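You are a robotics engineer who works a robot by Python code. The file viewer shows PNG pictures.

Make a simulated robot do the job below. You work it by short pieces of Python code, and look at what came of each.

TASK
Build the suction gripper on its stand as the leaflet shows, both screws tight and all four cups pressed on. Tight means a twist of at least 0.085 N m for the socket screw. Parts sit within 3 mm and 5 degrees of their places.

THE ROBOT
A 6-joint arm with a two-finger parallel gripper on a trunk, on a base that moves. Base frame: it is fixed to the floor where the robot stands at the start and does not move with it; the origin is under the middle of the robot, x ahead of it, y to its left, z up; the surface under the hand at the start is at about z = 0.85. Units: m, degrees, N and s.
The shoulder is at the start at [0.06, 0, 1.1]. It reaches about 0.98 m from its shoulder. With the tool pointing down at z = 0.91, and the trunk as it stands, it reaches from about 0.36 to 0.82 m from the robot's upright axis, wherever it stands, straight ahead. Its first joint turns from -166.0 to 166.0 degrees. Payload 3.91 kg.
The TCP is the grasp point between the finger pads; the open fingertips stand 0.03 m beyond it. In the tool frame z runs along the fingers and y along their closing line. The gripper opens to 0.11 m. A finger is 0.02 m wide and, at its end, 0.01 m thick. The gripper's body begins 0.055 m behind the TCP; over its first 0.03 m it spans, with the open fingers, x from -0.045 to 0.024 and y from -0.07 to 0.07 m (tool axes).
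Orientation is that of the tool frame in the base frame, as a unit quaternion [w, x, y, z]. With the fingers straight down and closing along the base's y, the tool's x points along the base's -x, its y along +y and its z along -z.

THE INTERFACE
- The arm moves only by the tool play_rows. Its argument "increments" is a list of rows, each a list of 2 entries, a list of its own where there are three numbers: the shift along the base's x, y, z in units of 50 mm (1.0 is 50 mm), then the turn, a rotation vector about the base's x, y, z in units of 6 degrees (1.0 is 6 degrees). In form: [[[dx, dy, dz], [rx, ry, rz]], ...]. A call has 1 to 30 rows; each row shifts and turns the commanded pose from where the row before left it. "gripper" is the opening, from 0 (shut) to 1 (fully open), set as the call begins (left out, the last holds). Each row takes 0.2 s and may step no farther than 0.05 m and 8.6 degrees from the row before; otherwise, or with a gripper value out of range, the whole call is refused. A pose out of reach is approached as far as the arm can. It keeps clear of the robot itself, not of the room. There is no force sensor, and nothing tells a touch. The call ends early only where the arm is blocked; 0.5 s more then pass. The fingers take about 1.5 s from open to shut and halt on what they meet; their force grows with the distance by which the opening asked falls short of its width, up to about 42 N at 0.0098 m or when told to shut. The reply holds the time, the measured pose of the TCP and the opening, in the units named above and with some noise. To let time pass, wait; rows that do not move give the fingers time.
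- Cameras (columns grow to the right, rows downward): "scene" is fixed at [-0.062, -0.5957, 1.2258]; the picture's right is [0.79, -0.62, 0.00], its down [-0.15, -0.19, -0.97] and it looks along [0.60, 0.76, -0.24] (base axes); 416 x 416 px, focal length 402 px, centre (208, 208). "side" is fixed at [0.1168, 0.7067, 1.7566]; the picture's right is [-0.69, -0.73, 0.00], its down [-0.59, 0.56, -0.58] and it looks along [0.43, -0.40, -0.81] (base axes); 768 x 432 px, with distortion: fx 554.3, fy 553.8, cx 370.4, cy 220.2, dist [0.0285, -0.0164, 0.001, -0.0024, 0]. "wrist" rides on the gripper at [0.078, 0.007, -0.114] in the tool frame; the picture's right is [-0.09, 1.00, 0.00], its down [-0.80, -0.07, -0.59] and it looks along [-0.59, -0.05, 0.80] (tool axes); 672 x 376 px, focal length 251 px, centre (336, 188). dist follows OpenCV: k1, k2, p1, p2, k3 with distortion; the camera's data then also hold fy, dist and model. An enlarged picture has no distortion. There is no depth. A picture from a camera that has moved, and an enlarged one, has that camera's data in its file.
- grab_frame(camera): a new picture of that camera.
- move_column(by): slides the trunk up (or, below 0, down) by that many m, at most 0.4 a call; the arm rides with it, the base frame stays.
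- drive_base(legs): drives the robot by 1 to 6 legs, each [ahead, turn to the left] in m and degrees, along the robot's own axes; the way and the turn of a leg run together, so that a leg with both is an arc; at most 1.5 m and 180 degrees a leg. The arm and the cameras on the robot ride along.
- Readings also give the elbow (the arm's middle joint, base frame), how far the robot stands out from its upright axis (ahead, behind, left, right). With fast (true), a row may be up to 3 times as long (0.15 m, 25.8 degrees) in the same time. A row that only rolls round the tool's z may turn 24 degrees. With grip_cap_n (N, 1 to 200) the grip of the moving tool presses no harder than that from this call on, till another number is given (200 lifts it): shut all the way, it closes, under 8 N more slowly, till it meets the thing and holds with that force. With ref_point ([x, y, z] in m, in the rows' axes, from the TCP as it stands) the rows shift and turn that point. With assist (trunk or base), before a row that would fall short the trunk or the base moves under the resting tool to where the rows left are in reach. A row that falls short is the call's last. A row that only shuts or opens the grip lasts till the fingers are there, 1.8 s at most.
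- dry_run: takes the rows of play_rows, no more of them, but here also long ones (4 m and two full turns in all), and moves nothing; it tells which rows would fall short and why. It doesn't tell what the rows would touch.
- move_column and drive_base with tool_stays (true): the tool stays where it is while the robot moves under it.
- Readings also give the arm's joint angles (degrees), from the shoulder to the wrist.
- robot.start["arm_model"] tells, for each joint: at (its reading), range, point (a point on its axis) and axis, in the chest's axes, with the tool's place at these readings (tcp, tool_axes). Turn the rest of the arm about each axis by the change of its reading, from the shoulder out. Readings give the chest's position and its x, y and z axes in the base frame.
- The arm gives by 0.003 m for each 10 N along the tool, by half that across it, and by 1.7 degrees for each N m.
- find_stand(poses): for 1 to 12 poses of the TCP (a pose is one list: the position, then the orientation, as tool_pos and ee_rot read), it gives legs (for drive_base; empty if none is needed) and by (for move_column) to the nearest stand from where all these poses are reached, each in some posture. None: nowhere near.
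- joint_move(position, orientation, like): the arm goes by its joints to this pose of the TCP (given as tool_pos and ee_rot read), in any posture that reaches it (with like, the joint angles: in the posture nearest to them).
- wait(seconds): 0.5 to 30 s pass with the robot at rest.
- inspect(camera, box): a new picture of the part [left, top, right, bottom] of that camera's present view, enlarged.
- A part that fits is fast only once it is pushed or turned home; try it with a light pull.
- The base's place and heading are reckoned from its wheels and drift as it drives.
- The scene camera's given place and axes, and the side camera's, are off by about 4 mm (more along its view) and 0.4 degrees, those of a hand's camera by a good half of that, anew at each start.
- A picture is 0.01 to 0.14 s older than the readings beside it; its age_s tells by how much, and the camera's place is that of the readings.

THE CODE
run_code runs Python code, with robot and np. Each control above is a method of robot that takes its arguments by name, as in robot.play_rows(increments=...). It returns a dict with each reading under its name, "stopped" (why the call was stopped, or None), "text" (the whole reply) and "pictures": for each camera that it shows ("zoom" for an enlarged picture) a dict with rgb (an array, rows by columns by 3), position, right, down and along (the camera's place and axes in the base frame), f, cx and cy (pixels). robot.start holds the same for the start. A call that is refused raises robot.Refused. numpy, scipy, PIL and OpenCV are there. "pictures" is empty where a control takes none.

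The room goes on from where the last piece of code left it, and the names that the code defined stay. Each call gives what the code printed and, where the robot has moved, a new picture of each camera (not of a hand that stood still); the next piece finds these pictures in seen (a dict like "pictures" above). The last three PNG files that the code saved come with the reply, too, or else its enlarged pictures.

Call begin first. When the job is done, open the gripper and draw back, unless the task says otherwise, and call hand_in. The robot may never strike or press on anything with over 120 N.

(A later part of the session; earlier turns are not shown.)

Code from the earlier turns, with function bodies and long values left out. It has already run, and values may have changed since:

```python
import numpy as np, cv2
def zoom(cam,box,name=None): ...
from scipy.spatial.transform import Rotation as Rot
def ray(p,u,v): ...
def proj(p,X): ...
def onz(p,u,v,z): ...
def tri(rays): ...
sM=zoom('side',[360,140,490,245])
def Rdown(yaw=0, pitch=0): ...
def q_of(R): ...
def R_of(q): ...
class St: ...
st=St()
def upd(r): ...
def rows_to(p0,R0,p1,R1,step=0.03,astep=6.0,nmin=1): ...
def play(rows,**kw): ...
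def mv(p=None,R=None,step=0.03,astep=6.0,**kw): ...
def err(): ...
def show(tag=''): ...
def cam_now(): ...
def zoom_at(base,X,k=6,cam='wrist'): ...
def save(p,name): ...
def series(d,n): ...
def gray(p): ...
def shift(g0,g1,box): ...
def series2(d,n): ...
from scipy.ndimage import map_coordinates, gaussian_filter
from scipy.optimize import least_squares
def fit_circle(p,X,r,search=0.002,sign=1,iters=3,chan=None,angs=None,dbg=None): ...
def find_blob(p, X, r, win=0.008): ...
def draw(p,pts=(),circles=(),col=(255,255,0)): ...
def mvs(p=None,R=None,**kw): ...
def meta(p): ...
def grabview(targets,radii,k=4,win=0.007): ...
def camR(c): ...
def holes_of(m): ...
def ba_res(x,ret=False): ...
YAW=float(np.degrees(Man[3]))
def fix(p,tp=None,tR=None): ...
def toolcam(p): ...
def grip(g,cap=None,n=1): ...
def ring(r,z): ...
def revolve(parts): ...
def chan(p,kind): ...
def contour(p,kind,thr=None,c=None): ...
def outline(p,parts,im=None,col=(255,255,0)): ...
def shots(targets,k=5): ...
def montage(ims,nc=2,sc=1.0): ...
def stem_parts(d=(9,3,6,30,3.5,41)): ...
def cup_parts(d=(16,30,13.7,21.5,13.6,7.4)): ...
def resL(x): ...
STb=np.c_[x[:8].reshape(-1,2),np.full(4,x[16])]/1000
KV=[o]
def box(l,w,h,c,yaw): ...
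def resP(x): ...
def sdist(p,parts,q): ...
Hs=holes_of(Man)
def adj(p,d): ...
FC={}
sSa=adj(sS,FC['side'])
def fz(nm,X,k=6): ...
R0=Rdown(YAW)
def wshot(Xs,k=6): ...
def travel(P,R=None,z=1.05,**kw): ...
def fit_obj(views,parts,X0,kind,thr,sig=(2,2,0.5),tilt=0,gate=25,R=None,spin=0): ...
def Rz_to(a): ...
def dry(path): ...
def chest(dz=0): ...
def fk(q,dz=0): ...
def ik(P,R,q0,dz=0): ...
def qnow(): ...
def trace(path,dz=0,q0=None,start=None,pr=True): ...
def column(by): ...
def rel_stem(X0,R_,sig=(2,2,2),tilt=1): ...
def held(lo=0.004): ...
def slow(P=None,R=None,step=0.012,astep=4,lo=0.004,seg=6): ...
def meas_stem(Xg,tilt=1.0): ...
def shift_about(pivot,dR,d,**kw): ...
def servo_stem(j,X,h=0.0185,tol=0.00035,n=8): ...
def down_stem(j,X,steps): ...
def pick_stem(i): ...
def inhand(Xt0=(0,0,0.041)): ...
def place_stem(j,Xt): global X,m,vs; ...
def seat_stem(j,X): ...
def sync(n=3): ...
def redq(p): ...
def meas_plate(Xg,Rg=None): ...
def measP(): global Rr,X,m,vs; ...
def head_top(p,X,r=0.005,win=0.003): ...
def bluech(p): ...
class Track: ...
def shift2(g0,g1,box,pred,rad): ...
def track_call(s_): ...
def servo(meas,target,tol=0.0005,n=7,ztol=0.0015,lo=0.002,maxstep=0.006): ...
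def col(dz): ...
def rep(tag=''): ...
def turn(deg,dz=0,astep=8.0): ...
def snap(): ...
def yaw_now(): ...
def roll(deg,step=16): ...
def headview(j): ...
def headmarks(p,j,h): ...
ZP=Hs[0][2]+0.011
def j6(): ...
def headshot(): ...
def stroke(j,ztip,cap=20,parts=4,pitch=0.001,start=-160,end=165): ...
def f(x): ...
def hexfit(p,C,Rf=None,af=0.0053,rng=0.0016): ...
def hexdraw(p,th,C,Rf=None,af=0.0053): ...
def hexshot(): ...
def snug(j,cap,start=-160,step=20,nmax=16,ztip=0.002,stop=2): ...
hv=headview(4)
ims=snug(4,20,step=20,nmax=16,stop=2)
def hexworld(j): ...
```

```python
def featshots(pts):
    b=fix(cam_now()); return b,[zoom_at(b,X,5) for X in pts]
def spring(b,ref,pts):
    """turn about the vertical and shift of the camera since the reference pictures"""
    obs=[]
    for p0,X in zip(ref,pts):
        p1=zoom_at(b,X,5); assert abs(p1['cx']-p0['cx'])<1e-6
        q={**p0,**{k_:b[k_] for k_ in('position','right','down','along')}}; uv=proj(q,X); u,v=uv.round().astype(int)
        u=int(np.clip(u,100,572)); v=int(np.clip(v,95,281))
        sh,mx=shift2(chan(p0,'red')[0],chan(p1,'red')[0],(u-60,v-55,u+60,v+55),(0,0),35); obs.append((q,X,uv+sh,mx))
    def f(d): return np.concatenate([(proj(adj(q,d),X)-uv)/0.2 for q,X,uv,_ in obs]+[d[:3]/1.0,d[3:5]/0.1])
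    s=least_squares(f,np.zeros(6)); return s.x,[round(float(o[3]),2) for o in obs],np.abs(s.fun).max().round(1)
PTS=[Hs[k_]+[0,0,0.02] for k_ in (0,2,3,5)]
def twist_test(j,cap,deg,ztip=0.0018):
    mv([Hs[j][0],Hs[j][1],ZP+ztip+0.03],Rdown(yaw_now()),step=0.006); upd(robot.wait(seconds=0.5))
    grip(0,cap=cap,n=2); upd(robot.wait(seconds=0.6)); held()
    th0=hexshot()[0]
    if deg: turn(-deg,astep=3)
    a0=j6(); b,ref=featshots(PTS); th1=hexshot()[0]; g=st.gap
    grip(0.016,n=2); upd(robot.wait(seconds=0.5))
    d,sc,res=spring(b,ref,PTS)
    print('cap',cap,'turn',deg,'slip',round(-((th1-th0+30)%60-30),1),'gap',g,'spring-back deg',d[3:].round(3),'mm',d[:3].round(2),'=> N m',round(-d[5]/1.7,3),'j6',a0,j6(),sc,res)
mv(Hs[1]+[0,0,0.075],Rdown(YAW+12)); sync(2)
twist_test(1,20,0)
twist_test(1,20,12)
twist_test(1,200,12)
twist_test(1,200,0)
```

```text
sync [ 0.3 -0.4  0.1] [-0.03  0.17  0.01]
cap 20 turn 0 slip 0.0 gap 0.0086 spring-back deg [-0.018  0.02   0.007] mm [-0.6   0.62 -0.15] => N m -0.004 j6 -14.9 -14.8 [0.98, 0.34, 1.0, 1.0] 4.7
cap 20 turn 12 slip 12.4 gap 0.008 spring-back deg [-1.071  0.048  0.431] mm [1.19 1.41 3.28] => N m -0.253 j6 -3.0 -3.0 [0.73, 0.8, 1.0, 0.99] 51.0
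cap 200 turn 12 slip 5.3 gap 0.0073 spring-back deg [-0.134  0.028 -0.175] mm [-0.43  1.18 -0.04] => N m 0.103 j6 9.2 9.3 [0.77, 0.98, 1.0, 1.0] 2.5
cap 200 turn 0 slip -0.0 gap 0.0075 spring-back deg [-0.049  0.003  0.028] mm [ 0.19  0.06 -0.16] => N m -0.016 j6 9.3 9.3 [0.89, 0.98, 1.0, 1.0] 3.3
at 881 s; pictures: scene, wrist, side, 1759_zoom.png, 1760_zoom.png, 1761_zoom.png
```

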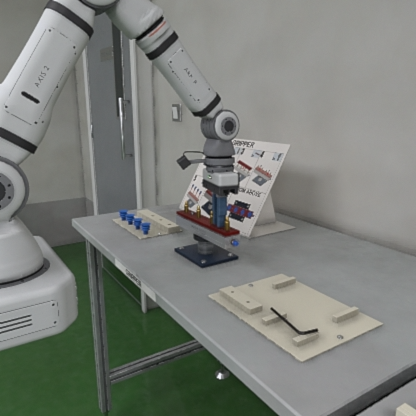

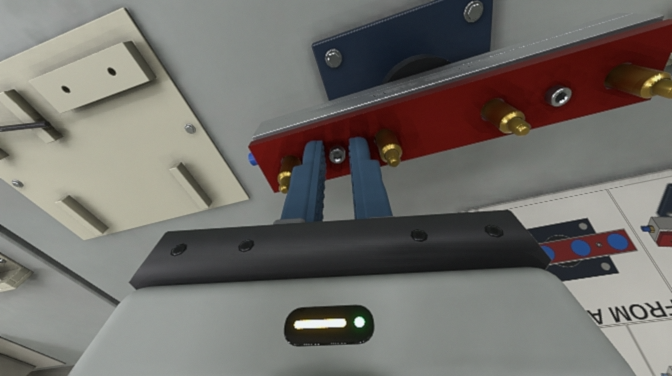

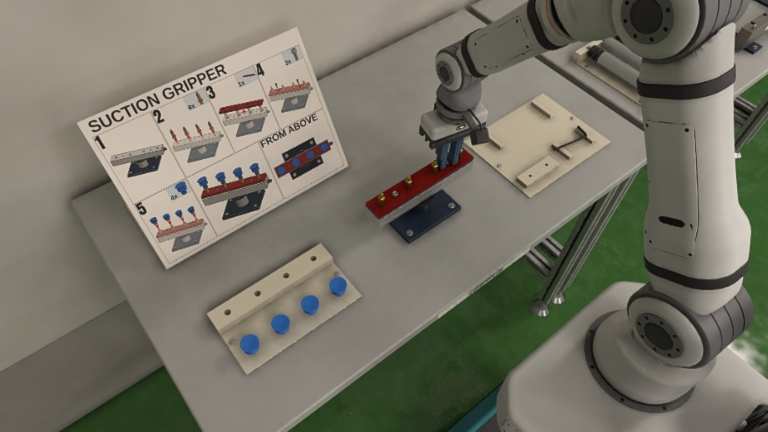

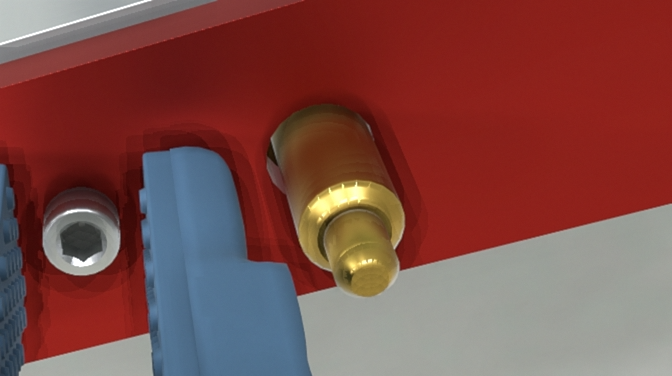

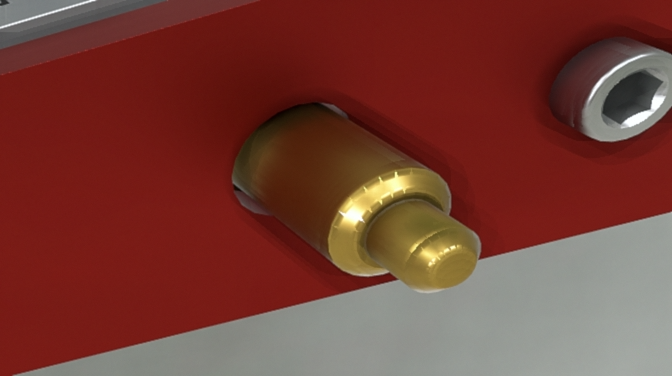

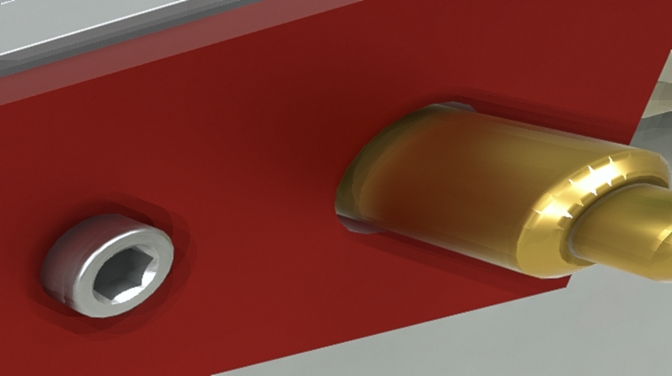

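```python
def spring(b,ref,pts):
    obs=[]
    for p0,X in zip(ref,pts):
        p1=zoom_at(b,X,5)
        q={**p0,**{k_:b[k_] for k_ in('position','right','down','along')}}; uv=proj(q,X); u,v=uv.round().astype(int)
        u=int(np.clip(u,100,572)); v=int(np.clip(v,95,281))
        sh,mx=shift2(gaussian_filter(gray(p0),1),gaussian_filter(gray(p1),1),(u-60,v-55,u+60,v+55),(0,0),35)
        if mx>0.93: obs.append((q,X,uv+sh,mx))
    def f(d): return np.concatenate([(proj(adj(q,d),X)-uv)/0.15 for q,X,uv,_ in obs]+[d[:3]/2.0,d[3:5]/0.3])
    s=least_squares(f,np.zeros(6),loss='soft_l1'); return s.x,len(obs),np.abs(s.fun).max().round(1)
mv(st.cp+[0,0,0.035],step=0.008)
mv(Hs[1]+[0.035,0,0.075],R0,astep=8); th,sc,im=hexworld(1); print('near screw now',th,sc)
w=fix(cam_now())
mv(Hs[4]+[0,0,0.075],Rdown(YAW+25)); sync(2)
bolts=[onz(sSa,*(proj(sSa,np.add(*ray(sM,*uv)))),0.862) for uv in [(320,383),(493,270)]]
bolts=[onz(adj(sM,FC['side']),*uv,0.862) for uv in [(320,383),(493,270)]]; print(bolts)
PTS=[Hs[0]+[0,0,0.03],Hs[2]+[0,0,0.03],Hs[1]+[0,0,0.016],bolts[0],bolts[1],STb[0],STb[1]]
def twist_test(j,cap,deg,ztip=0.0018):
    global PTS
    mv([Hs[j][0],Hs[j][1],ZP+ztip+0.03],Rdown(yaw_now()),step=0.006); upd(robot.wait(seconds=0.5))
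    th0=hexshot()[0]; y0=yaw_now()
    grip(0,cap=cap,n=2); upd(robot.wait(seconds=0.6)); held()
    if deg: turn(-deg,astep=3)
    b0=fix(cam_now()); pts=[X for X in PTS if 15<proj(b0,X)[0]<657 and 12<proj(b0,X)[1]<200]
    a0=j6(); b,ref=featshots(pts); g=st.gap
    grip(0.016,n=2); upd(robot.wait(seconds=0.5)); th1=hexshot()[0]
    d,sc,res=spring(b,ref,pts)
    print('cap',cap,'turn',deg,'screw turned',round(deg+((th1-th0+30)%60-30),1),'world',round((yaw_now()-th1)%60,1),'gap',g,'spring deg',d[3:].round(3),'mm',d[:3].round(2),'=> N m',round(-d[5]/1.7,3),'j6',a0,j6(),sc,res)
twist_test(4,20,0)
twist_test(4,20,10)
twist_test(4,30,12)
twist_test(4,200,14)
twist_test(4,200,14)
```

```text
near screw now 12.80617037832423 0.9590033965483392
sync [-0.7  0.5  0.3] [-0.01 -0.08  0.2 ]
[array([0.5057, 0.229 , 0.862 ]), array([0.4937, 0.1197, 0.862 ])]
cap 20 turn 0 screw turned 0.1 world 11.2 gap 0.0085 spring deg [0.002 0.005 0.008] mm [0.37 0.04 0.12] => N m -0.005 j6 -12.5 -12.5 6 2.3
cap 20 turn 10 screw turned -0.9 world 12.0 gap 0.0091 spring deg [ 0.256 -0.231 -0.171] mm [-0.51  0.52 -0.3 ] => N m 0.1 j6 -2.4 -2.7 7 1.3
cap 30 turn 12 screw turned 1.5 world 11.5 gap 0.0081 spring deg [ 0.     0.014 -0.024] mm [0.04 1.45 0.79] => N m 0.014 j6 9.6 9.7 7 1.2
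cap 200 turn 14 screw turned -0.2 world 13.1 gap 0.0074 spring deg [ 0.012  0.005 -0.118] mm [ 0.21  0.12 -0.23] => N m 0.07 j6 23.5 23.6 5 0.6
cap 200 turn 14 screw turned 13.2 world 0.5 gap 0.0074 spring deg [ 0.009  0.049 -0.145] mm [-0.35  0.76 -0.19] => N m 0.085 j6 37.4 37.6 3 0.4
at 912 s; pictures: scene, wrist, side, 1881_zoom.png, 1882_zoom.png, 1883_zoom.png
```

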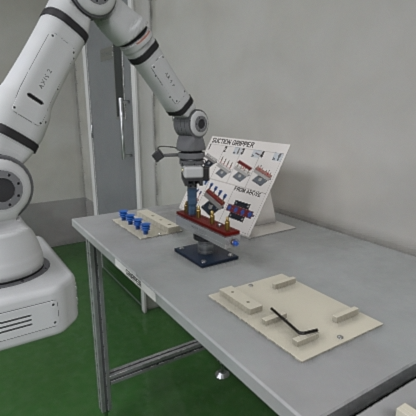

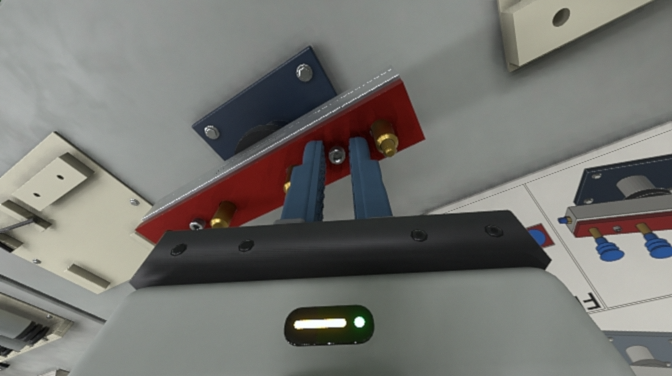

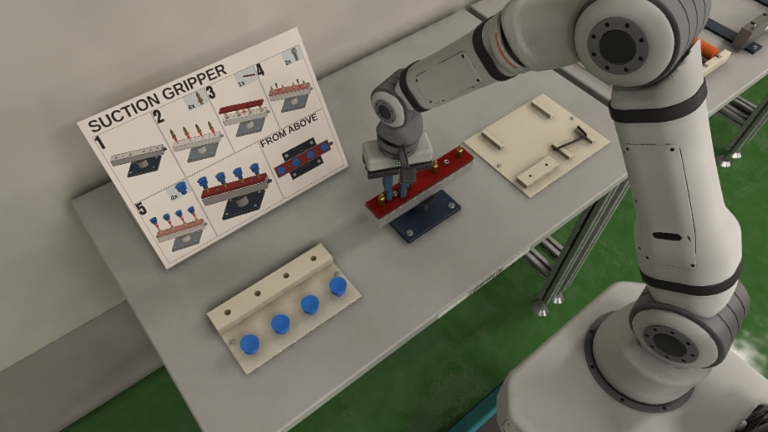

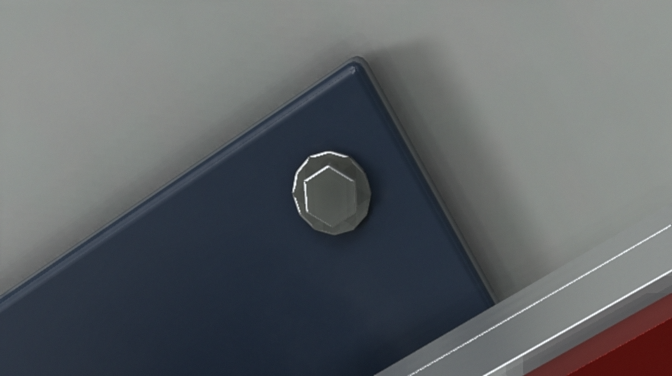

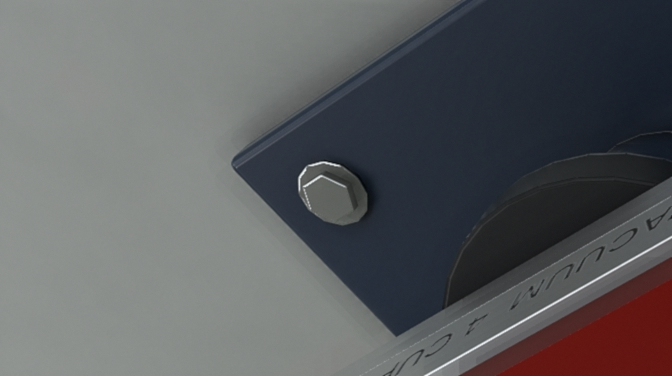

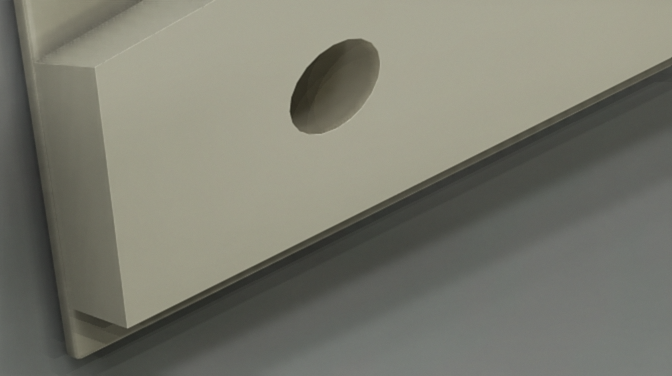

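```python
mv(st.cp+[0,0,0.04],step=0.008)
mv(Hs[4]+[0.035,0,0.075],R0,astep=8); th,sc,im=hexworld(4); print('far screw now',th,sc)
def key_parts(Ll=93,Ls=33,rb=7,af=5.0,ph=0):
    """key frame: origin where the two axes cross; long arm along +x, short arm along -z (down in use), y across"""
    Ll,Ls,rb,R_=Ll/1000,Ls/1000,rb/1000,af/1000/np.sqrt(3)
    an=np.radians(ph+60*np.arange(6))
    def sec(c,n): return c+R_*(np.outer(np.cos(an),n)+np.outer(np.sin(an),[0,1,0]))
    S_=[sec(np.array([Ll,0,0]),[0,0,1.])]
    for t in np.radians([0,22.5,45,67.5,90]):
        n=np.array([-np.sin(t),0,np.cos(t)]); S_.append(sec(np.array([rb,0,-rb])+rb*n,n))
    S_.append(sec(np.array([0,0,-Ls]),[-1.,0,0]))
    return [np.vstack([a,b]) for a,b in zip(S_[:-1],S_[1:])]
def darkq(p,t=62):
    a=p['rgb'].astype(np.float32)
    c=-a.max(2)
    return contour(p,None,-t,c=c)
def keyR(hd):
    xl=np.array([np.cos(np.radians(hd)),np.sin(np.radians(hd)),0]); sh=np.array([xl[1],-xl[0],0]); z=-sh
    return Rot.from_matrix(np.stack([xl,np.cross(z,xl),z],1))
kd=[(vi,p,darkq(p,70)[::2]) for vi,v in enumerate(KV) for p in v if p is not None]
def mkK(x,ph,o=0): 
    Rk=keyR(x[3]); return [Rk.apply(P)+(x[:3]-o)/1000 for P in key_parts(x[4],x[5],x[6],5.0,ph)]
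x0=np.r_[413,-240,867,74,93,33,7,np.zeros(12)]
kd=[(vi,p,q[np.abs(sdist(p,mkK(x0,0),q))<45]) for vi,p,q in kd]
for ph in (30,0):
    def resK(x):
        off=x[7:].reshape(-1,3); return np.concatenate([sdist(p,mkK(x,ph,off[vi]),q) for vi,p,q in kd if len(q)]+[off.ravel()/0.25])
    s=least_squares(resK,x0,loss='soft_l1',f_scale=3,max_nfev=20); s=least_squares(resK,s.x,loss='cauchy',f_scale=1,max_nfev=20)
    print(ph,s.x[:7],s.cost,np.median(np.abs(s.fun)))
KX=s.x.copy()
save(montage([outline(p,mkK(KX,0,KX[7:].reshape(-1,3)[vi])) for vi,p,q in kd[:6]],2),'a.png')
```

```text
far screw now 0.32114944441246673 0.9621140219553231
30 [ 413.0555 -240.8564  858.6715   73.1573   96.401    34.7985    6.5926] 1533.4932789492766 0.7354550998421558
0 [ 413.5497 -241.28    857.3194   73.1596   97.0677   34.9407    6.3852] 1389.688917993677 0.4178763879382643
at 915 s; pictures: scene, wrist, side, a.png
```

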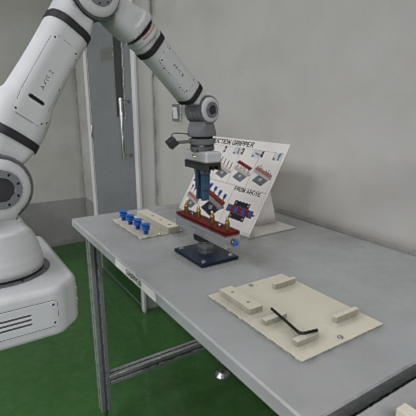

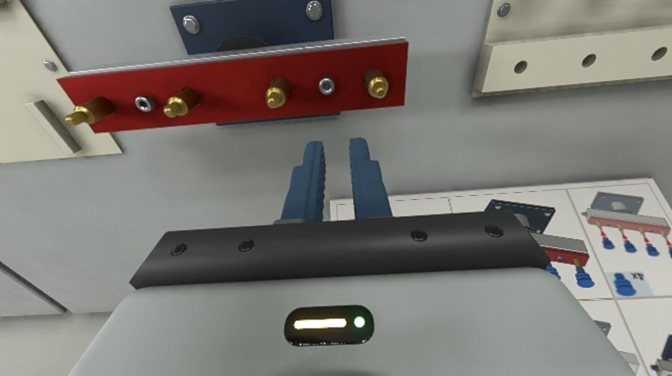

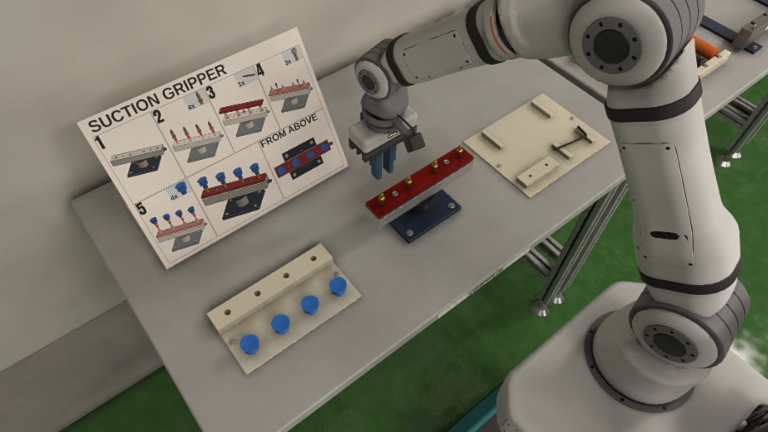

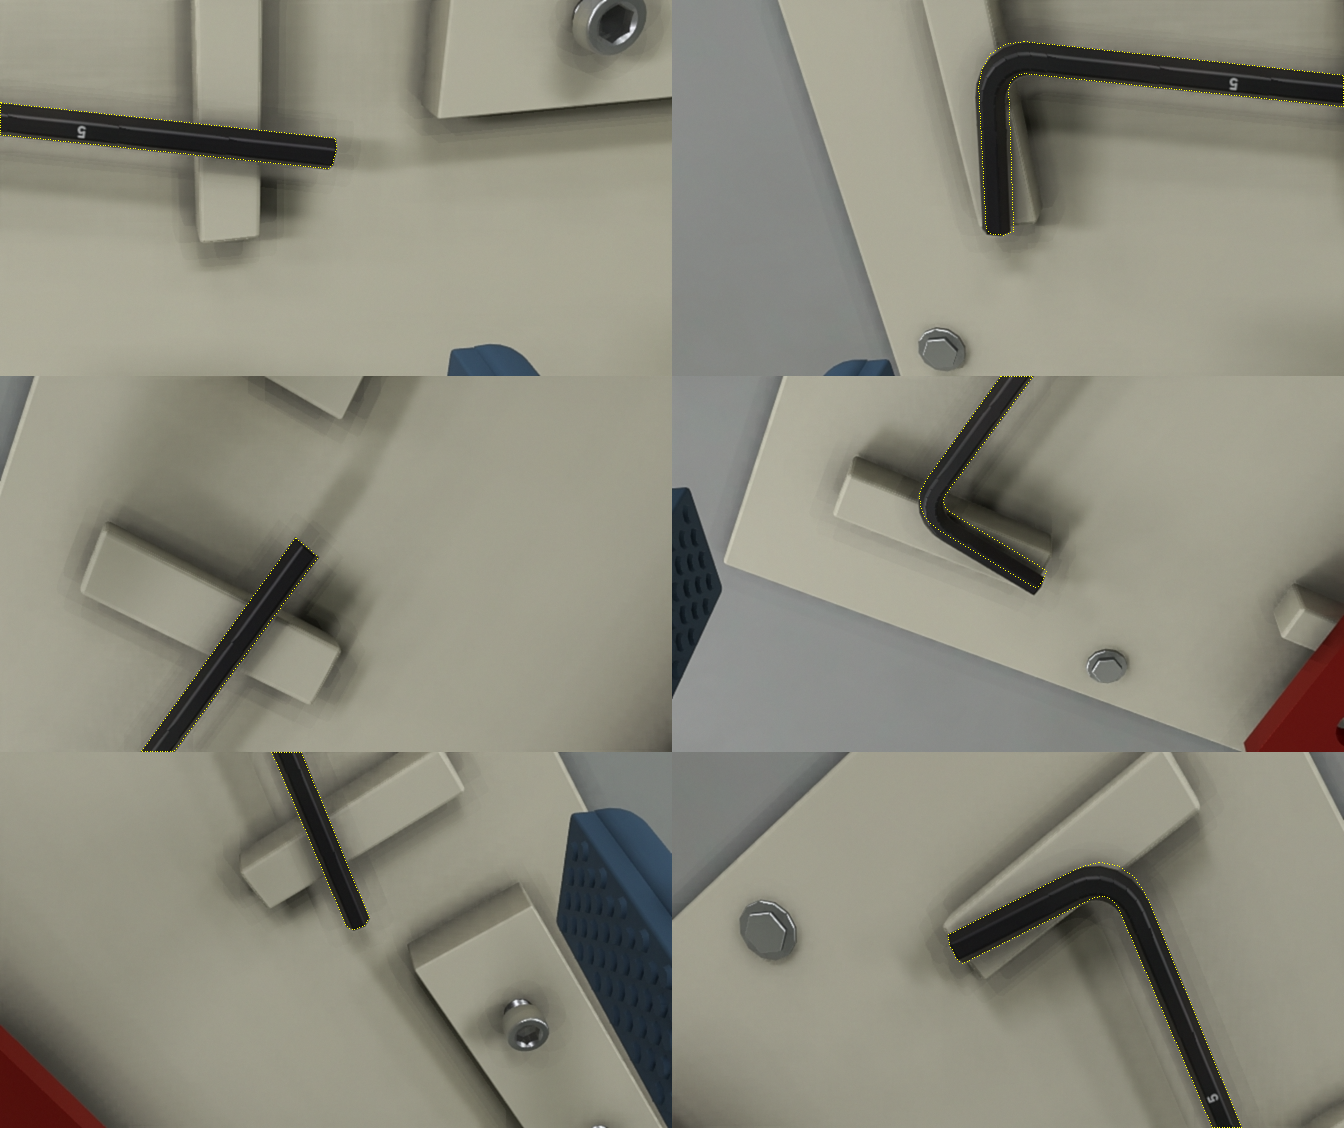

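```python
Kc=np.array([0.43,-0.2,0.867])
zs=fz('side',Kc,10); zc=fz('scene',Kc,6)
x0=np.r_[413.5,-239.5,867,73.2,93,33,6.5,np.zeros(12)]
fd=[(p,darkq(p,60)) for p in (zs,zc)]; fd=[(p,q[np.abs(sdist(p,mkK(x0,0),q))<12]) for p,q in fd]
def wl(n,sc):
    def L(z):
        r_=np.empty((3,len(z))); t=1+z/sc**2
        r_[0]=sc**2*np.log(t); r_[1]=1/t; r_[2]=-1/t**2/sc**2
        r_[0,-n:]=z[-n:]; r_[1,-n:]=1; r_[2,-n:]=0
        return r_
    return L
for ph in (30,0):
    def resK(x):
        off=x[7:].reshape(-1,3); return np.concatenate([sdist(p,mkK(x,ph,off[vi]),q) for vi,p,q in kd if len(q)]+[sdist(p,mkK(x,ph),q) for p,q in fd]+[off.ravel()/0.15])
    s=least_squares(resK,x0,loss=wl(12,4),max_nfev=20); s=least_squares(resK,s.x,loss=wl(12,1),max_nfev=20)
    print(ph,s.x[:7],s.cost,np.median(np.abs(s.fun)),s.x[7:].round(1))
KX=s.x.copy()
save(montage([outline(p,mkK(KX,0)) for p,q in fd]),'a.png')
RK=keyR(KX[3]); K0=KX[:3]/1000
tipL=K0+RK.apply([KX[4]/1000,0,0]); tipS=K0+RK.apply([0,0,-KX[5]/1000])
# look at the long arm's end from beyond it, and the short arm's end
travel(tipL+[0.008,0.03,0.065],Rdown(KX[3]-180,15),z=1.03); upd(robot.wait(seconds=0.5)); show(); print(st.r['joint angles'])
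w1=wshot([tipL],6)[0]
u,v=proj(w1,tipL).astype(int)
save(montage([w1['rgb'],cv2.resize(w1['rgb'][v-47:v+47,u-84:u+84],None,fx=4,fy=4,interpolation=cv2.INTER_CUBIC)*2]),'b.png')
```

```text
30 [ 412.5516 -238.2457  866.74     73.212    91.756    32.7796    7.1797] 2618.841866961734 1.0861472264421153 [ 0.8  0.3  0.1  0.1 -0.9  0.7  0.5  0.6 -0.   0.6  0.9  0.1]
0 [ 412.2307 -238.2537  866.7038   73.2313   91.6869   32.7675    7.5594] 2445.536283131256 1.086138296058838 [ 0.4  0.2  0.  -0.2 -0.6  0.6  0.1  0.5  0.2  0.5  0.7  0.2]
 p [ 0.4458 -0.1231  0.9318] err mm [-0.88 -2.63  0.1 ] deg [-0.05 -0.13  0.13] gap 0.0152 t 920.3
[26.9, 30.1, 0.0, 116.8, -28.1, 32.0, 98.2]
at 920 s; pictures: scene, wrist, side, a.png, b.png
```

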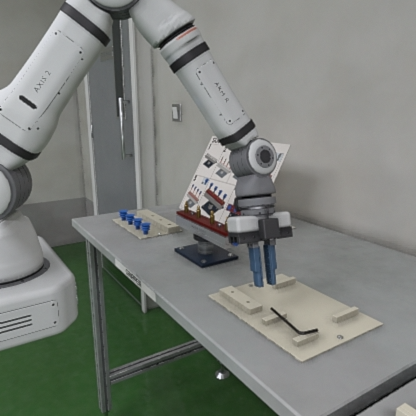

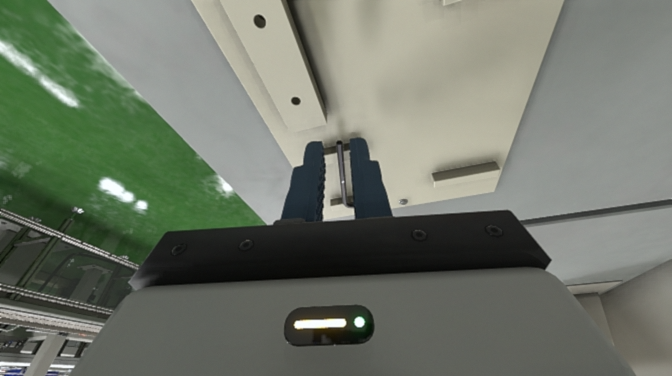

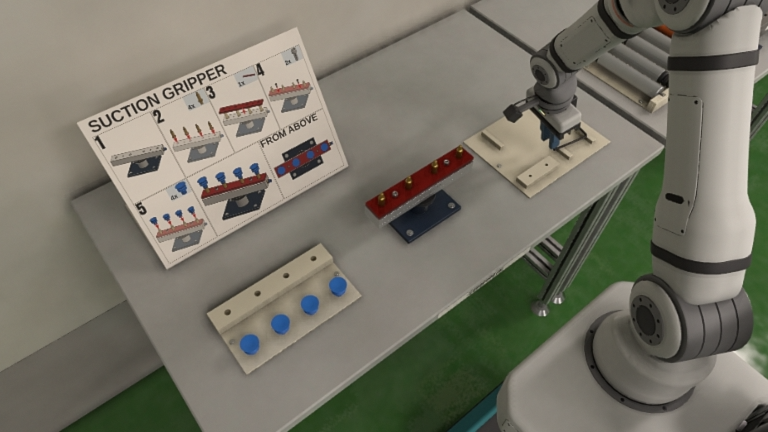

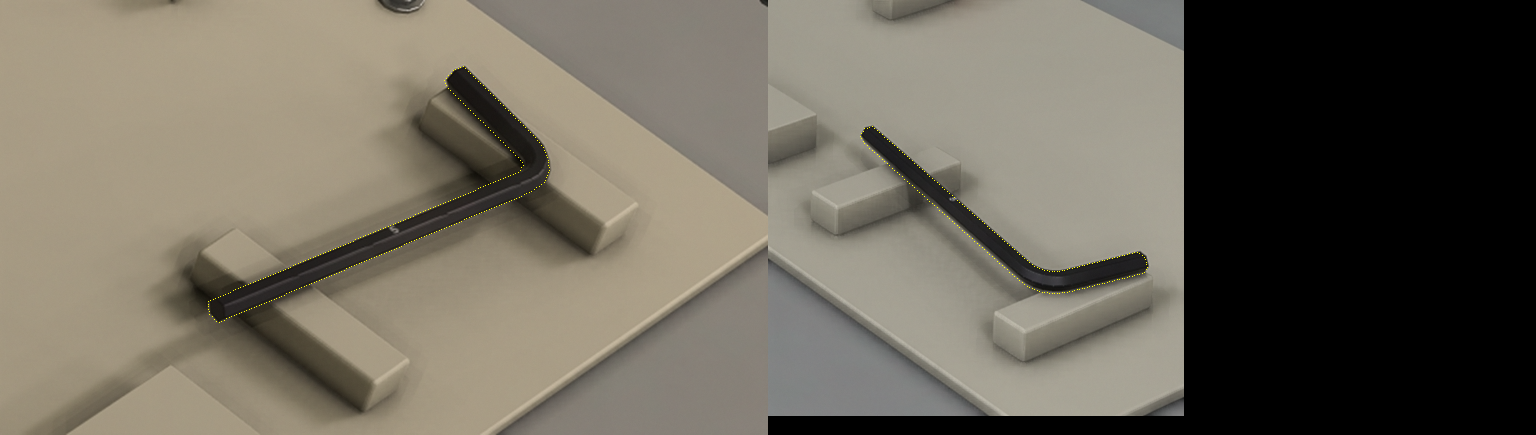

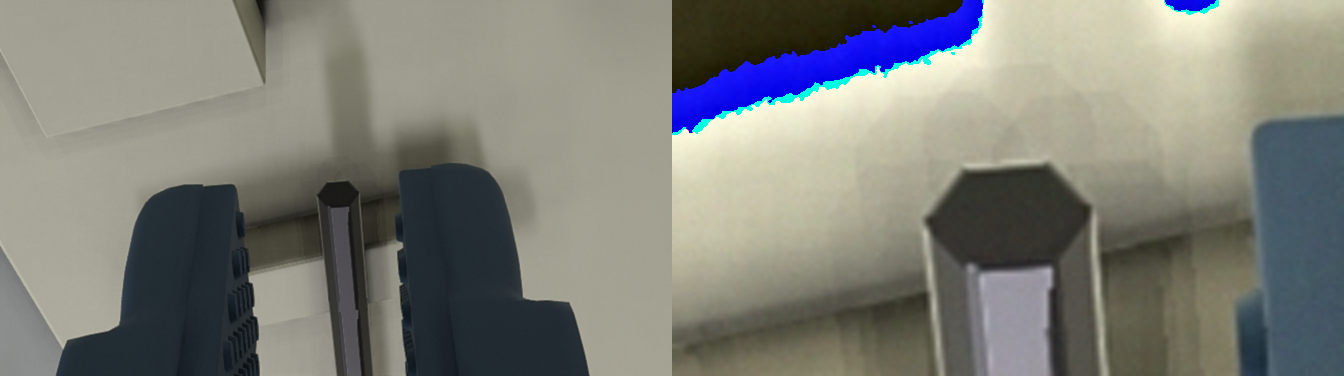

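```python
Rkp=Rdown(KX[3]-180,-50)
ck=K0+RK.apply([0.024,0,0]); ck[2]=0.8585
Pkp=ck-Rkp.apply([-0.01,0,0.03]); print(Pkp)
KT=Rkp.inv().apply(K0-Pkp); RKT=Rkp.inv()*RK; tipT=KT+RKT.apply([KX[4]/1000,0,0]); print('key in tool',KT,tipT,RKT.as_matrix())
def usepose(j,yaw,h):
    R_=Rdown(yaw,40); return Hs[j]+[0,0,0.017+h]-R_.apply(tipT),R_
print((Rdown(0,40)*RKT).as_matrix().round(2))
for dz in (0,-0.1,-0.15):
    print(dz)
    trace([(Pkp+[0,0,0.08],Rkp),(Pkp,Rkp),(Pkp+[0,0,0.15],Rkp),([0.45,-0.1,1.09],Rdown(-106.8,0)),([0.47,-0.03,1.09],Rdown(0,0)),([0.47,-0.03,1.09],Rdown(72.8,0)),usepose(1,72.8,0.04),usepose(1,72.8,-0.004),usepose(1,42,-0.004),usepose(1,10,-0.004),usepose(1,-10,-0.004),usepose(4,60,0.04),usepose(4,60,0),usepose(4,30,0),usepose(4,0,0),usepose(4,-20,0)],dz)
```

```text
[ 0.4144 -0.2311  0.8854]
key in tool [-0.0191  0.      0.0063] [0.0398 0.     0.0766] [[ 0.6428 -0.766   0.    ]
 [ 0.      0.     -1.    ]
 [ 0.766   0.6428  0.    ]]
[[-0.  1.  0.]
 [ 0.  0. -1.]
 [-1. -0. -0.]]
0
   [ 0.414 -0.231  0.965] [56. 51. 80. 33. 89. 32.] margin 26 min|j5| 33 
   [ 0.414 -0.231  0.885] [56. 59. 79. 33. 83. 28.] margin 26 min|j5| 33 
   [ 0.414 -0.231  1.035] [56. 45. 79. 33. 95. 36.] margin 20 min|j5| 33 
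   [ 0.45 -0.1   1.09] [ 31.  16. 108.   0.  57.  71.] margin 20 min|j5| 33 
   [ 0.47 -0.03  1.09] [ 22.  13. 111.  -0.  56. -27.] margin 20 min|j5| 33 
   [ 0.47 -0.03  1.09] [  22.   13.  111.   -0.   56. -100.] margin 20 min|j5| 33 
   [0.527 0.088 1.077] [  22.   20.  112.   45.   64. -126.] margin 20 min|j5| 33 
   [0.527 0.088 1.033] [  22.   24.  114.   47.   60. -131.] margin 20 min|j5| 33 
   [0.518 0.093 1.033] [  21.   16.  128.   67.   41. -123.] margin 19 min|j5| 33 
   [0.514 0.103 1.033] [  12.    9.  138.  103.   18. -125.] margin 9 min|j5| 18 
   [0.514 0.109 1.033] [   3.    8.  140.  187.    8. -186.] margin -23 min|j5| 8 
   [0.537 0.217 1.077] [   5.   13.  123.   58.   46. -114.] margin -23 min|j5| 8 
   [0.537 0.217 1.037] [   5.   17.  125.   64.   43. -121.] margin -23 min|j5| 8 
   [0.53  0.224 1.037] [  -2.   11.  135.   92.   21. -119.] margin -23 min|j5| 8 
   [0.527 0.233 1.037] [ -15.    9.  138.  224.    9. -216.] margin -60 min|j5| 7 
   [0.528 0.24  1.037] [ -23.   11.  134.  272.   23. -241.] margin -108 min|j5| 7 
-0.1
   [ 0.414 -0.231  0.965] [56. 43. 78. 33. 97. 38.] margin 18 min|j5| 46 
   [ 0.414 -0.231  0.885] [56. 49. 80. 33. 90. 33.] margin 18 min|j5| 46 
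   [ 0.414 -0.231  1.035] [ 56.  39.  74.  34. 104.  42.] margin 11 min|j5| 46 
   [ 0.45 -0.1   1.09] [31. 11. 98. -0. 71. 71.] margin 11 min|j5| 46 
   [ 0.47 -0.03  1.09] [ 22.   8. 102.  -0.  70. -27.] margin 11 min|j5| 46 
   [ 0.47 -0.03  1.09] [  22.    8.  102.   -0.   70. -100.] margin 11 min|j5| 46 
   [0.527 0.088 1.077] [  22.   13.  104.   41.   75. -116.] margin 11 min|j5| 46 
   [0.527 0.088 1.033] [  22.   16.  108.   42.   70. -120.] margin 11 min|j5| 46 
   [0.518 0.093 1.033] [  21.    6.  122.   52.   49. -103.] margin 11 min|j5| 46 
   [0.514 0.103 1.033] [ 12.  -2. 131.  52.  22. -71.] margin 11 min|j5| 22 
   [0.514 0.109 1.033] [  3.  -4. 133.  -5.  11.   6.] margin 11 min|j5| 11 
   [0.537 0.217 1.077] [  5.   5. 115.  48.  55. -97.] margin 11 min|j5| 11 
   [0.537 0.217 1.037] [   5.    8.  119.   51.   51. -103.] margin 11 min|j5| 11 
   [0.53  0.224 1.037] [ -2.  -0. 128.  53.  26. -76.] margin 11 min|j5| 11 
   [0.527 0.233 1.037] [-15.  -3. 131. -27.  13.  33.] margin 11 min|j5| 11 
   [0.528 0.24  1.037] [-23.   0. 128. -54.  29.  80.] margin 11 min|j5| 11 
-0.15
   [ 0.414 -0.231  0.965] [ 56.  40.  75.  34. 102.  41.] margin 13 min|j5| 53 
   [ 0.414 -0.231  0.885] [56. 45. 79. 33. 95. 36.] margin 13 min|j5| 53 
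   [ 0.414 -0.231  1.035] [ 56.  37.  70.  35. 109.  46.] margin 6 min|j5| 53 
   [ 0.45 -0.1   1.09] [31. 10. 92. -0. 79. 71.] margin 6 min|j5| 53 
   [ 0.47 -0.03  1.09] [ 22.   7.  95.  -0.  78. -27.] margin 6 min|j5| 53 
   [ 0.47 -0.03  1.09] [  22.    7.   95.   -0.   78. -100.] margin 6 min|j5| 53 
   [0.527 0.088 1.077] [  22.   11.   99.   40.   81. -111.] margin 6 min|j5| 53 
   [0.527 0.088 1.033] [  22.   13.  104.   41.   76. -115.] margin 6 min|j5| 53 
   [0.518 0.093 1.033] [ 21.   2. 117.  48.  54. -95.] margin 6 min|j5| 53 
   [0.514 0.103 1.033] [ 12.  -6. 127.  38.  28. -57.] margin 6 min|j5| 28 
   [0.514 0.109 1.033] [  3.  -8. 128.  -3.  20.   4.] margin 6 min|j5| 20 
   [0.537 0.217 1.077] [  5.   2. 110.  44.  61. -91.] margin 6 min|j5| 20 
   [0.537 0.217 1.037] [  5.   4. 114.  47.  56. -96.] margin 6 min|j5| 20 
   [0.53  0.224 1.037] [ -2.  -4. 124.  42.  32. -64.] margin 6 min|j5| 20 
   [0.527 0.233 1.037] [-15.  -6. 126. -17.  21.  23.] margin 6 min|j5| 20 
   [0.528 0.24  1.037] [-23.  -3. 123. -43.  35.  68.] margin 6 min|j5| 20
at 920 s; pictures: none, as the robot has not moved
```

```python
KEYP=key_parts(KX[4],KX[5],7.3,5.0,0)
mv(st.cp+[0,0,0.04]); mv(Pkp+[0,0,0.09],Rkp,astep=5,gripper=0.018/0.11); sync(3)
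mv(Pkp+[0,0,0.02],Rkp,step=0.012); upd(robot.wait(seconds=0.5)); show()
def keyfit(views,X0,R_,thr=60,sig=(2,2,1),tilt=0.3,spin=0.3,gate=14):
    return fit_obj(views,KEYP,X0,lambda p:darkq(p,thr),0,sig=sig,tilt=tilt,spin=spin,R=R_,gate=gate)
vs=wshot([K0+RK.apply([0.02,0,0]),K0+RK.apply([0.07,0,0])],4)
X,Rr,m,q=keyfit(vs,K0,RK,thr=55); print('key seen',(X-K0)*1000,(Rr*RK.inv()).as_rotvec(degrees=True),q,'tool-aim',(vs[0]['tp']-(X-K0)-st.cp)*1000)
save(montage([outline(p,m) for p in vs]+[fz('scene',K0+[0,0,0.03],3)['rgb']]),'a.png')
```

```text
sync [1.3 0.1 0.2] [ 0.05  0.15 -0.01]
 p [ 0.4113 -0.2306  0.9057] err mm [-3.08  0.52  0.26] deg [0.18 0.14 0.06] gap 0.0186 t 927.9
key seen [-0.9617  0.1272 -0.1976] [ 0.0185 -0.008  -0.0321] 0.47 tool-aim [-2.1316  0.8724 -0.053 ]
at 928 s; pictures: scene, wrist, side, a.png
```

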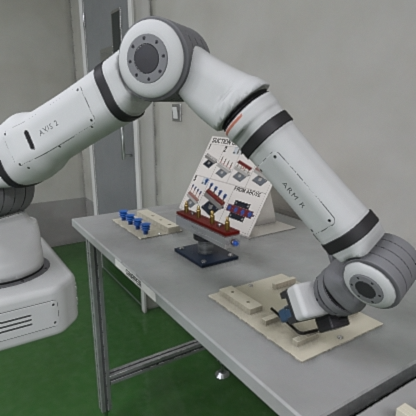

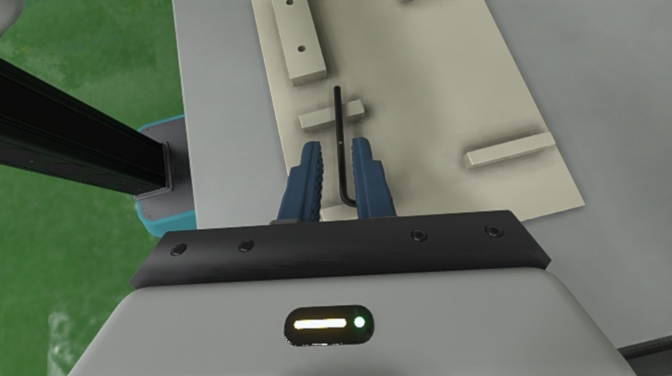

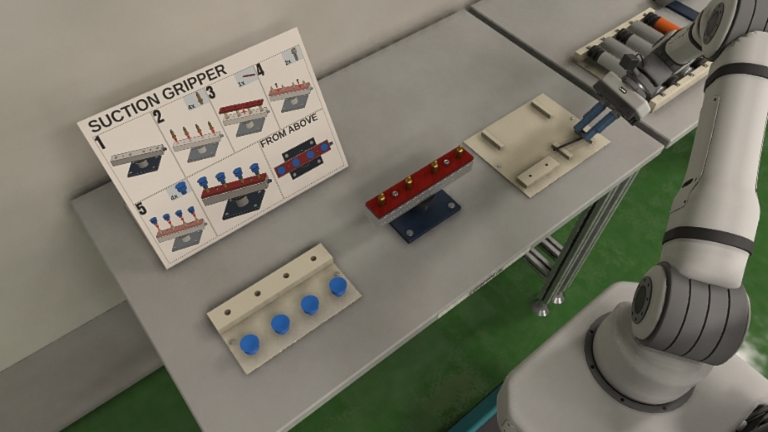

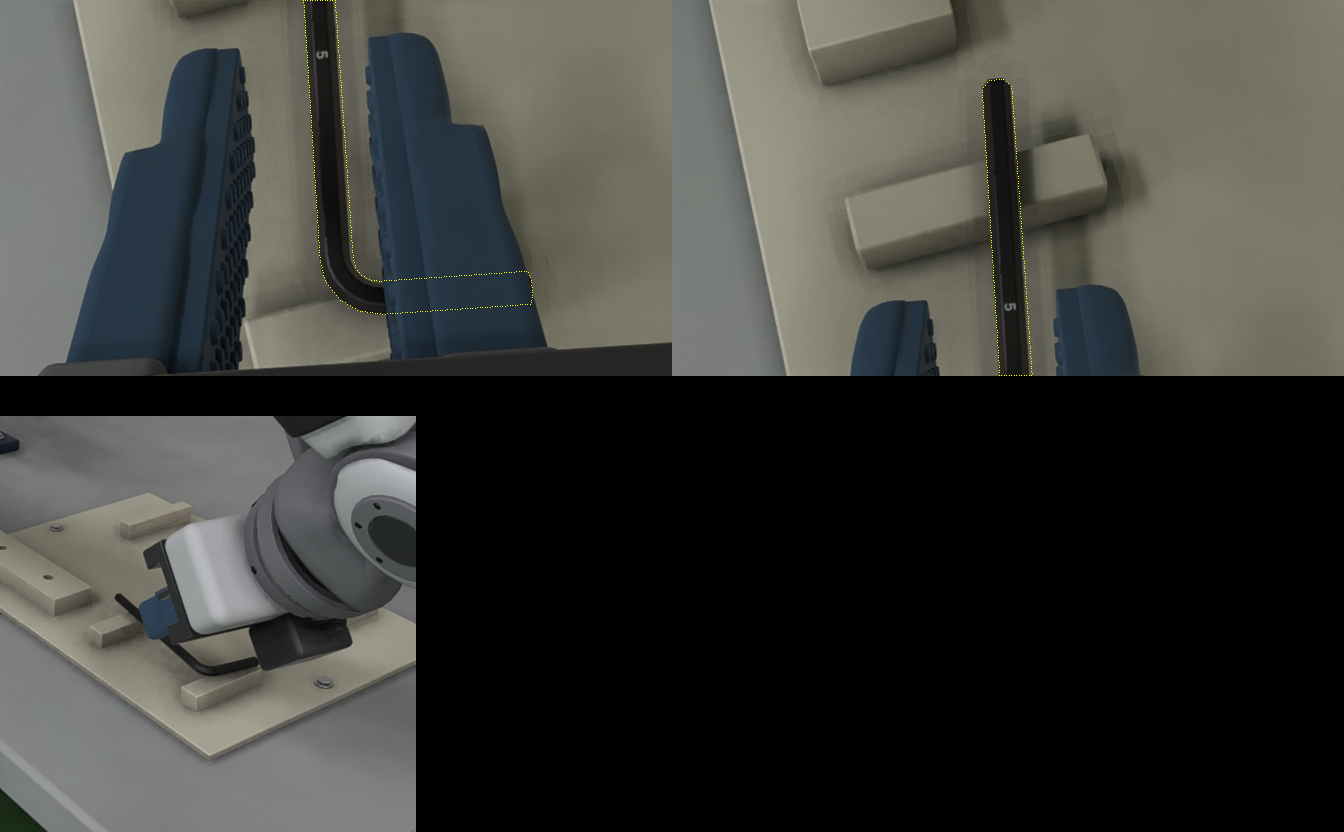

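```python
mv(Pkp+[0.002,-0.0007,0.006],step=0.005); mv(Pkp+[0.002,-0.0007,0.0],step=0.002); upd(robot.wait(seconds=0.5)); show()
vs=wshot([K0+RK.apply([0.02,0,0]),K0+RK.apply([0.07,0,0])],4)
X,Rr,m,q=keyfit(vs,K0,RK,thr=55); e=vs[0]['tp']-(X-K0)-Pkp; print('tool-Pkp',e*1000,q)
if abs(Rkp.inv().apply(e)[1])>0.0008: mv(st.cp-Rkp.apply([0,Rkp.inv().apply(e)[1],0]))
grip(0,cap=30,n=2); upd(robot.wait(seconds=1.0)); show('closed'); held(0.002)
v1=wshot([K0+RK.apply([0.02,0,0]),K0+RK.apply([0.07,0,0])],4)
mv(st.cp+[0,0,0.015],step=0.003); upd(robot.wait(seconds=2.0)); show('up'); held(0.002)
Kg=st.p+st.R.apply(KT)
v2=wshot([Kg+RK.apply([0.02,0,0]),Kg+RK.apply([0.07,0,0])],4)
save(montage([v1[0]['rgb'],v2[0]['rgb'],fz('scene',Kg+[0.01,0.03,0],5)['rgb'],fz('side',Kg+[0.01,0.03,0],8)['rgb']]),'a.png')
```

```text
p [ 0.4157 -0.2322  0.8853] err mm [-0.68 -0.38 -0.14] deg [0.18 0.14 0.06] gap 0.0186 t 930.2
tool-Pkp [1.0327 0.0256 0.1938] 0.38
closed p [ 0.4144 -0.2319  0.8857] err mm [-1.04 -0.36  0.26] deg [-0.11  0.11  0.04] gap 0.0049 t 933.3
up p [ 0.413  -0.2326  0.9   ] err mm [-2.44 -1.06 -0.44] deg [-0.1  -0.01 -0.12] gap 0.0049 t 936.7
at 937 s; pictures: scene, wrist, side, a.png
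```

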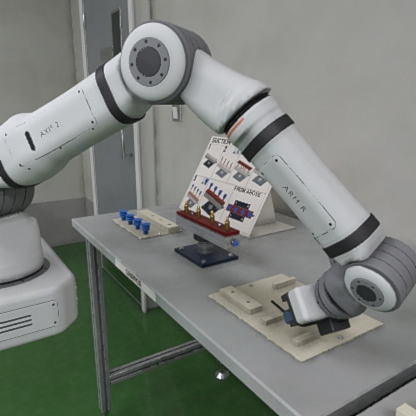

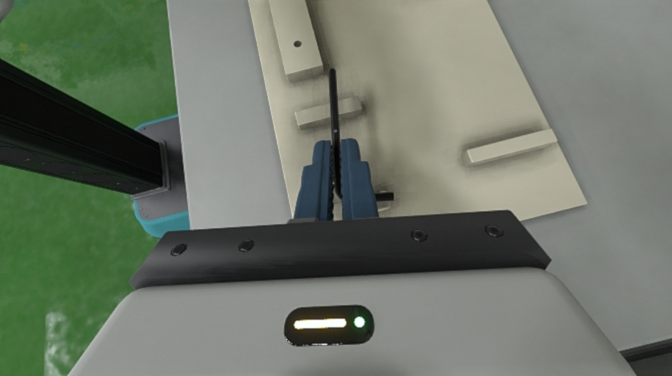

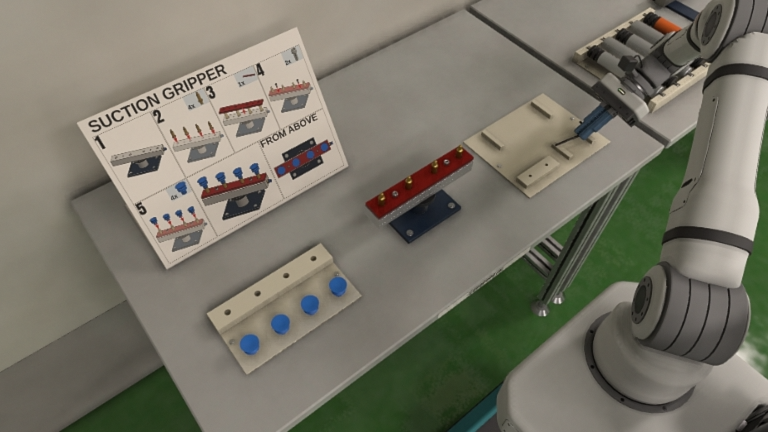

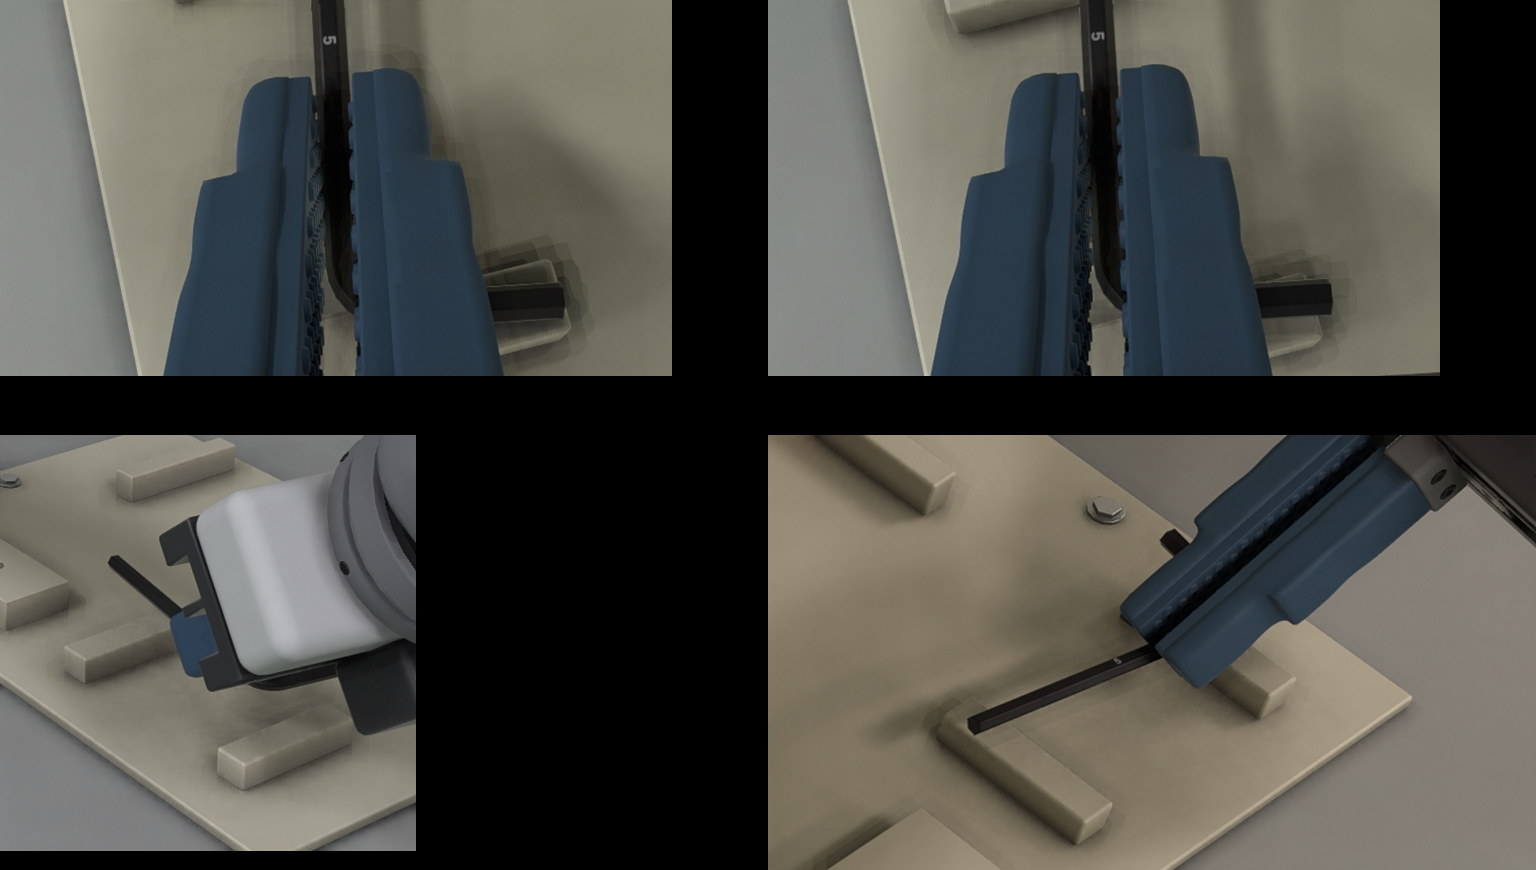

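```python
L=0.002
slow(Pkp+[0,0,0.15],lo=L)
slow([0.44,-0.12,1.09],Rdown(-106.8,0),lo=L)
slow([0.46,-0.05,1.09],Rdown(-17,0),astep=6,lo=L)
column(-0.15); held(L)
slow([0.47,-0.03,1.09],Rdown(72.8,0),astep=6,lo=L)
P_,R_=usepose(1,72.8,0.05); slow(P_,R_,lo=L); sync(3)
P_,R_=usepose(1,72.8,0.015); slow(P_,R_,lo=L); upd(robot.wait(seconds=0.5)); show(); print(st.r['joint angles'])
Kg=st.p+st.R.apply(KT); Rg=st.cR*RKT; tg=st.p+st.R.apply(tipT)
w=wshot([tg],5)[0]; zc=fz('scene',tg+[0,0,0.03],7); zs=fz('side',tg+[0,0,0.025],8)
m=[Rg.apply(P)+Kg for P in KEYP]
save(montage([outline(p,m) for p in (w,zc,zs)]),'a.png')
```

```text
column p [ 0.459  -0.0495  1.0887] err mm [-1.   0.5 -1.3] deg [ 0.11 -0.02 -0.02] gap 0.0049 t 950.3
sync [-1.2  0.5 -1. ] [-0.07  0.1   0.09]
 p [0.5255 0.0879 1.0518] err mm [-1.28 -0.1   0.26] deg [-0.08  0.09  0.09] gap 0.0049 t 960.6
[21.9, 12.0, 0.0, 102.1, 40.2, 77.9, -113.1]
at 961 s; pictures: scene, wrist, side, a.png
```

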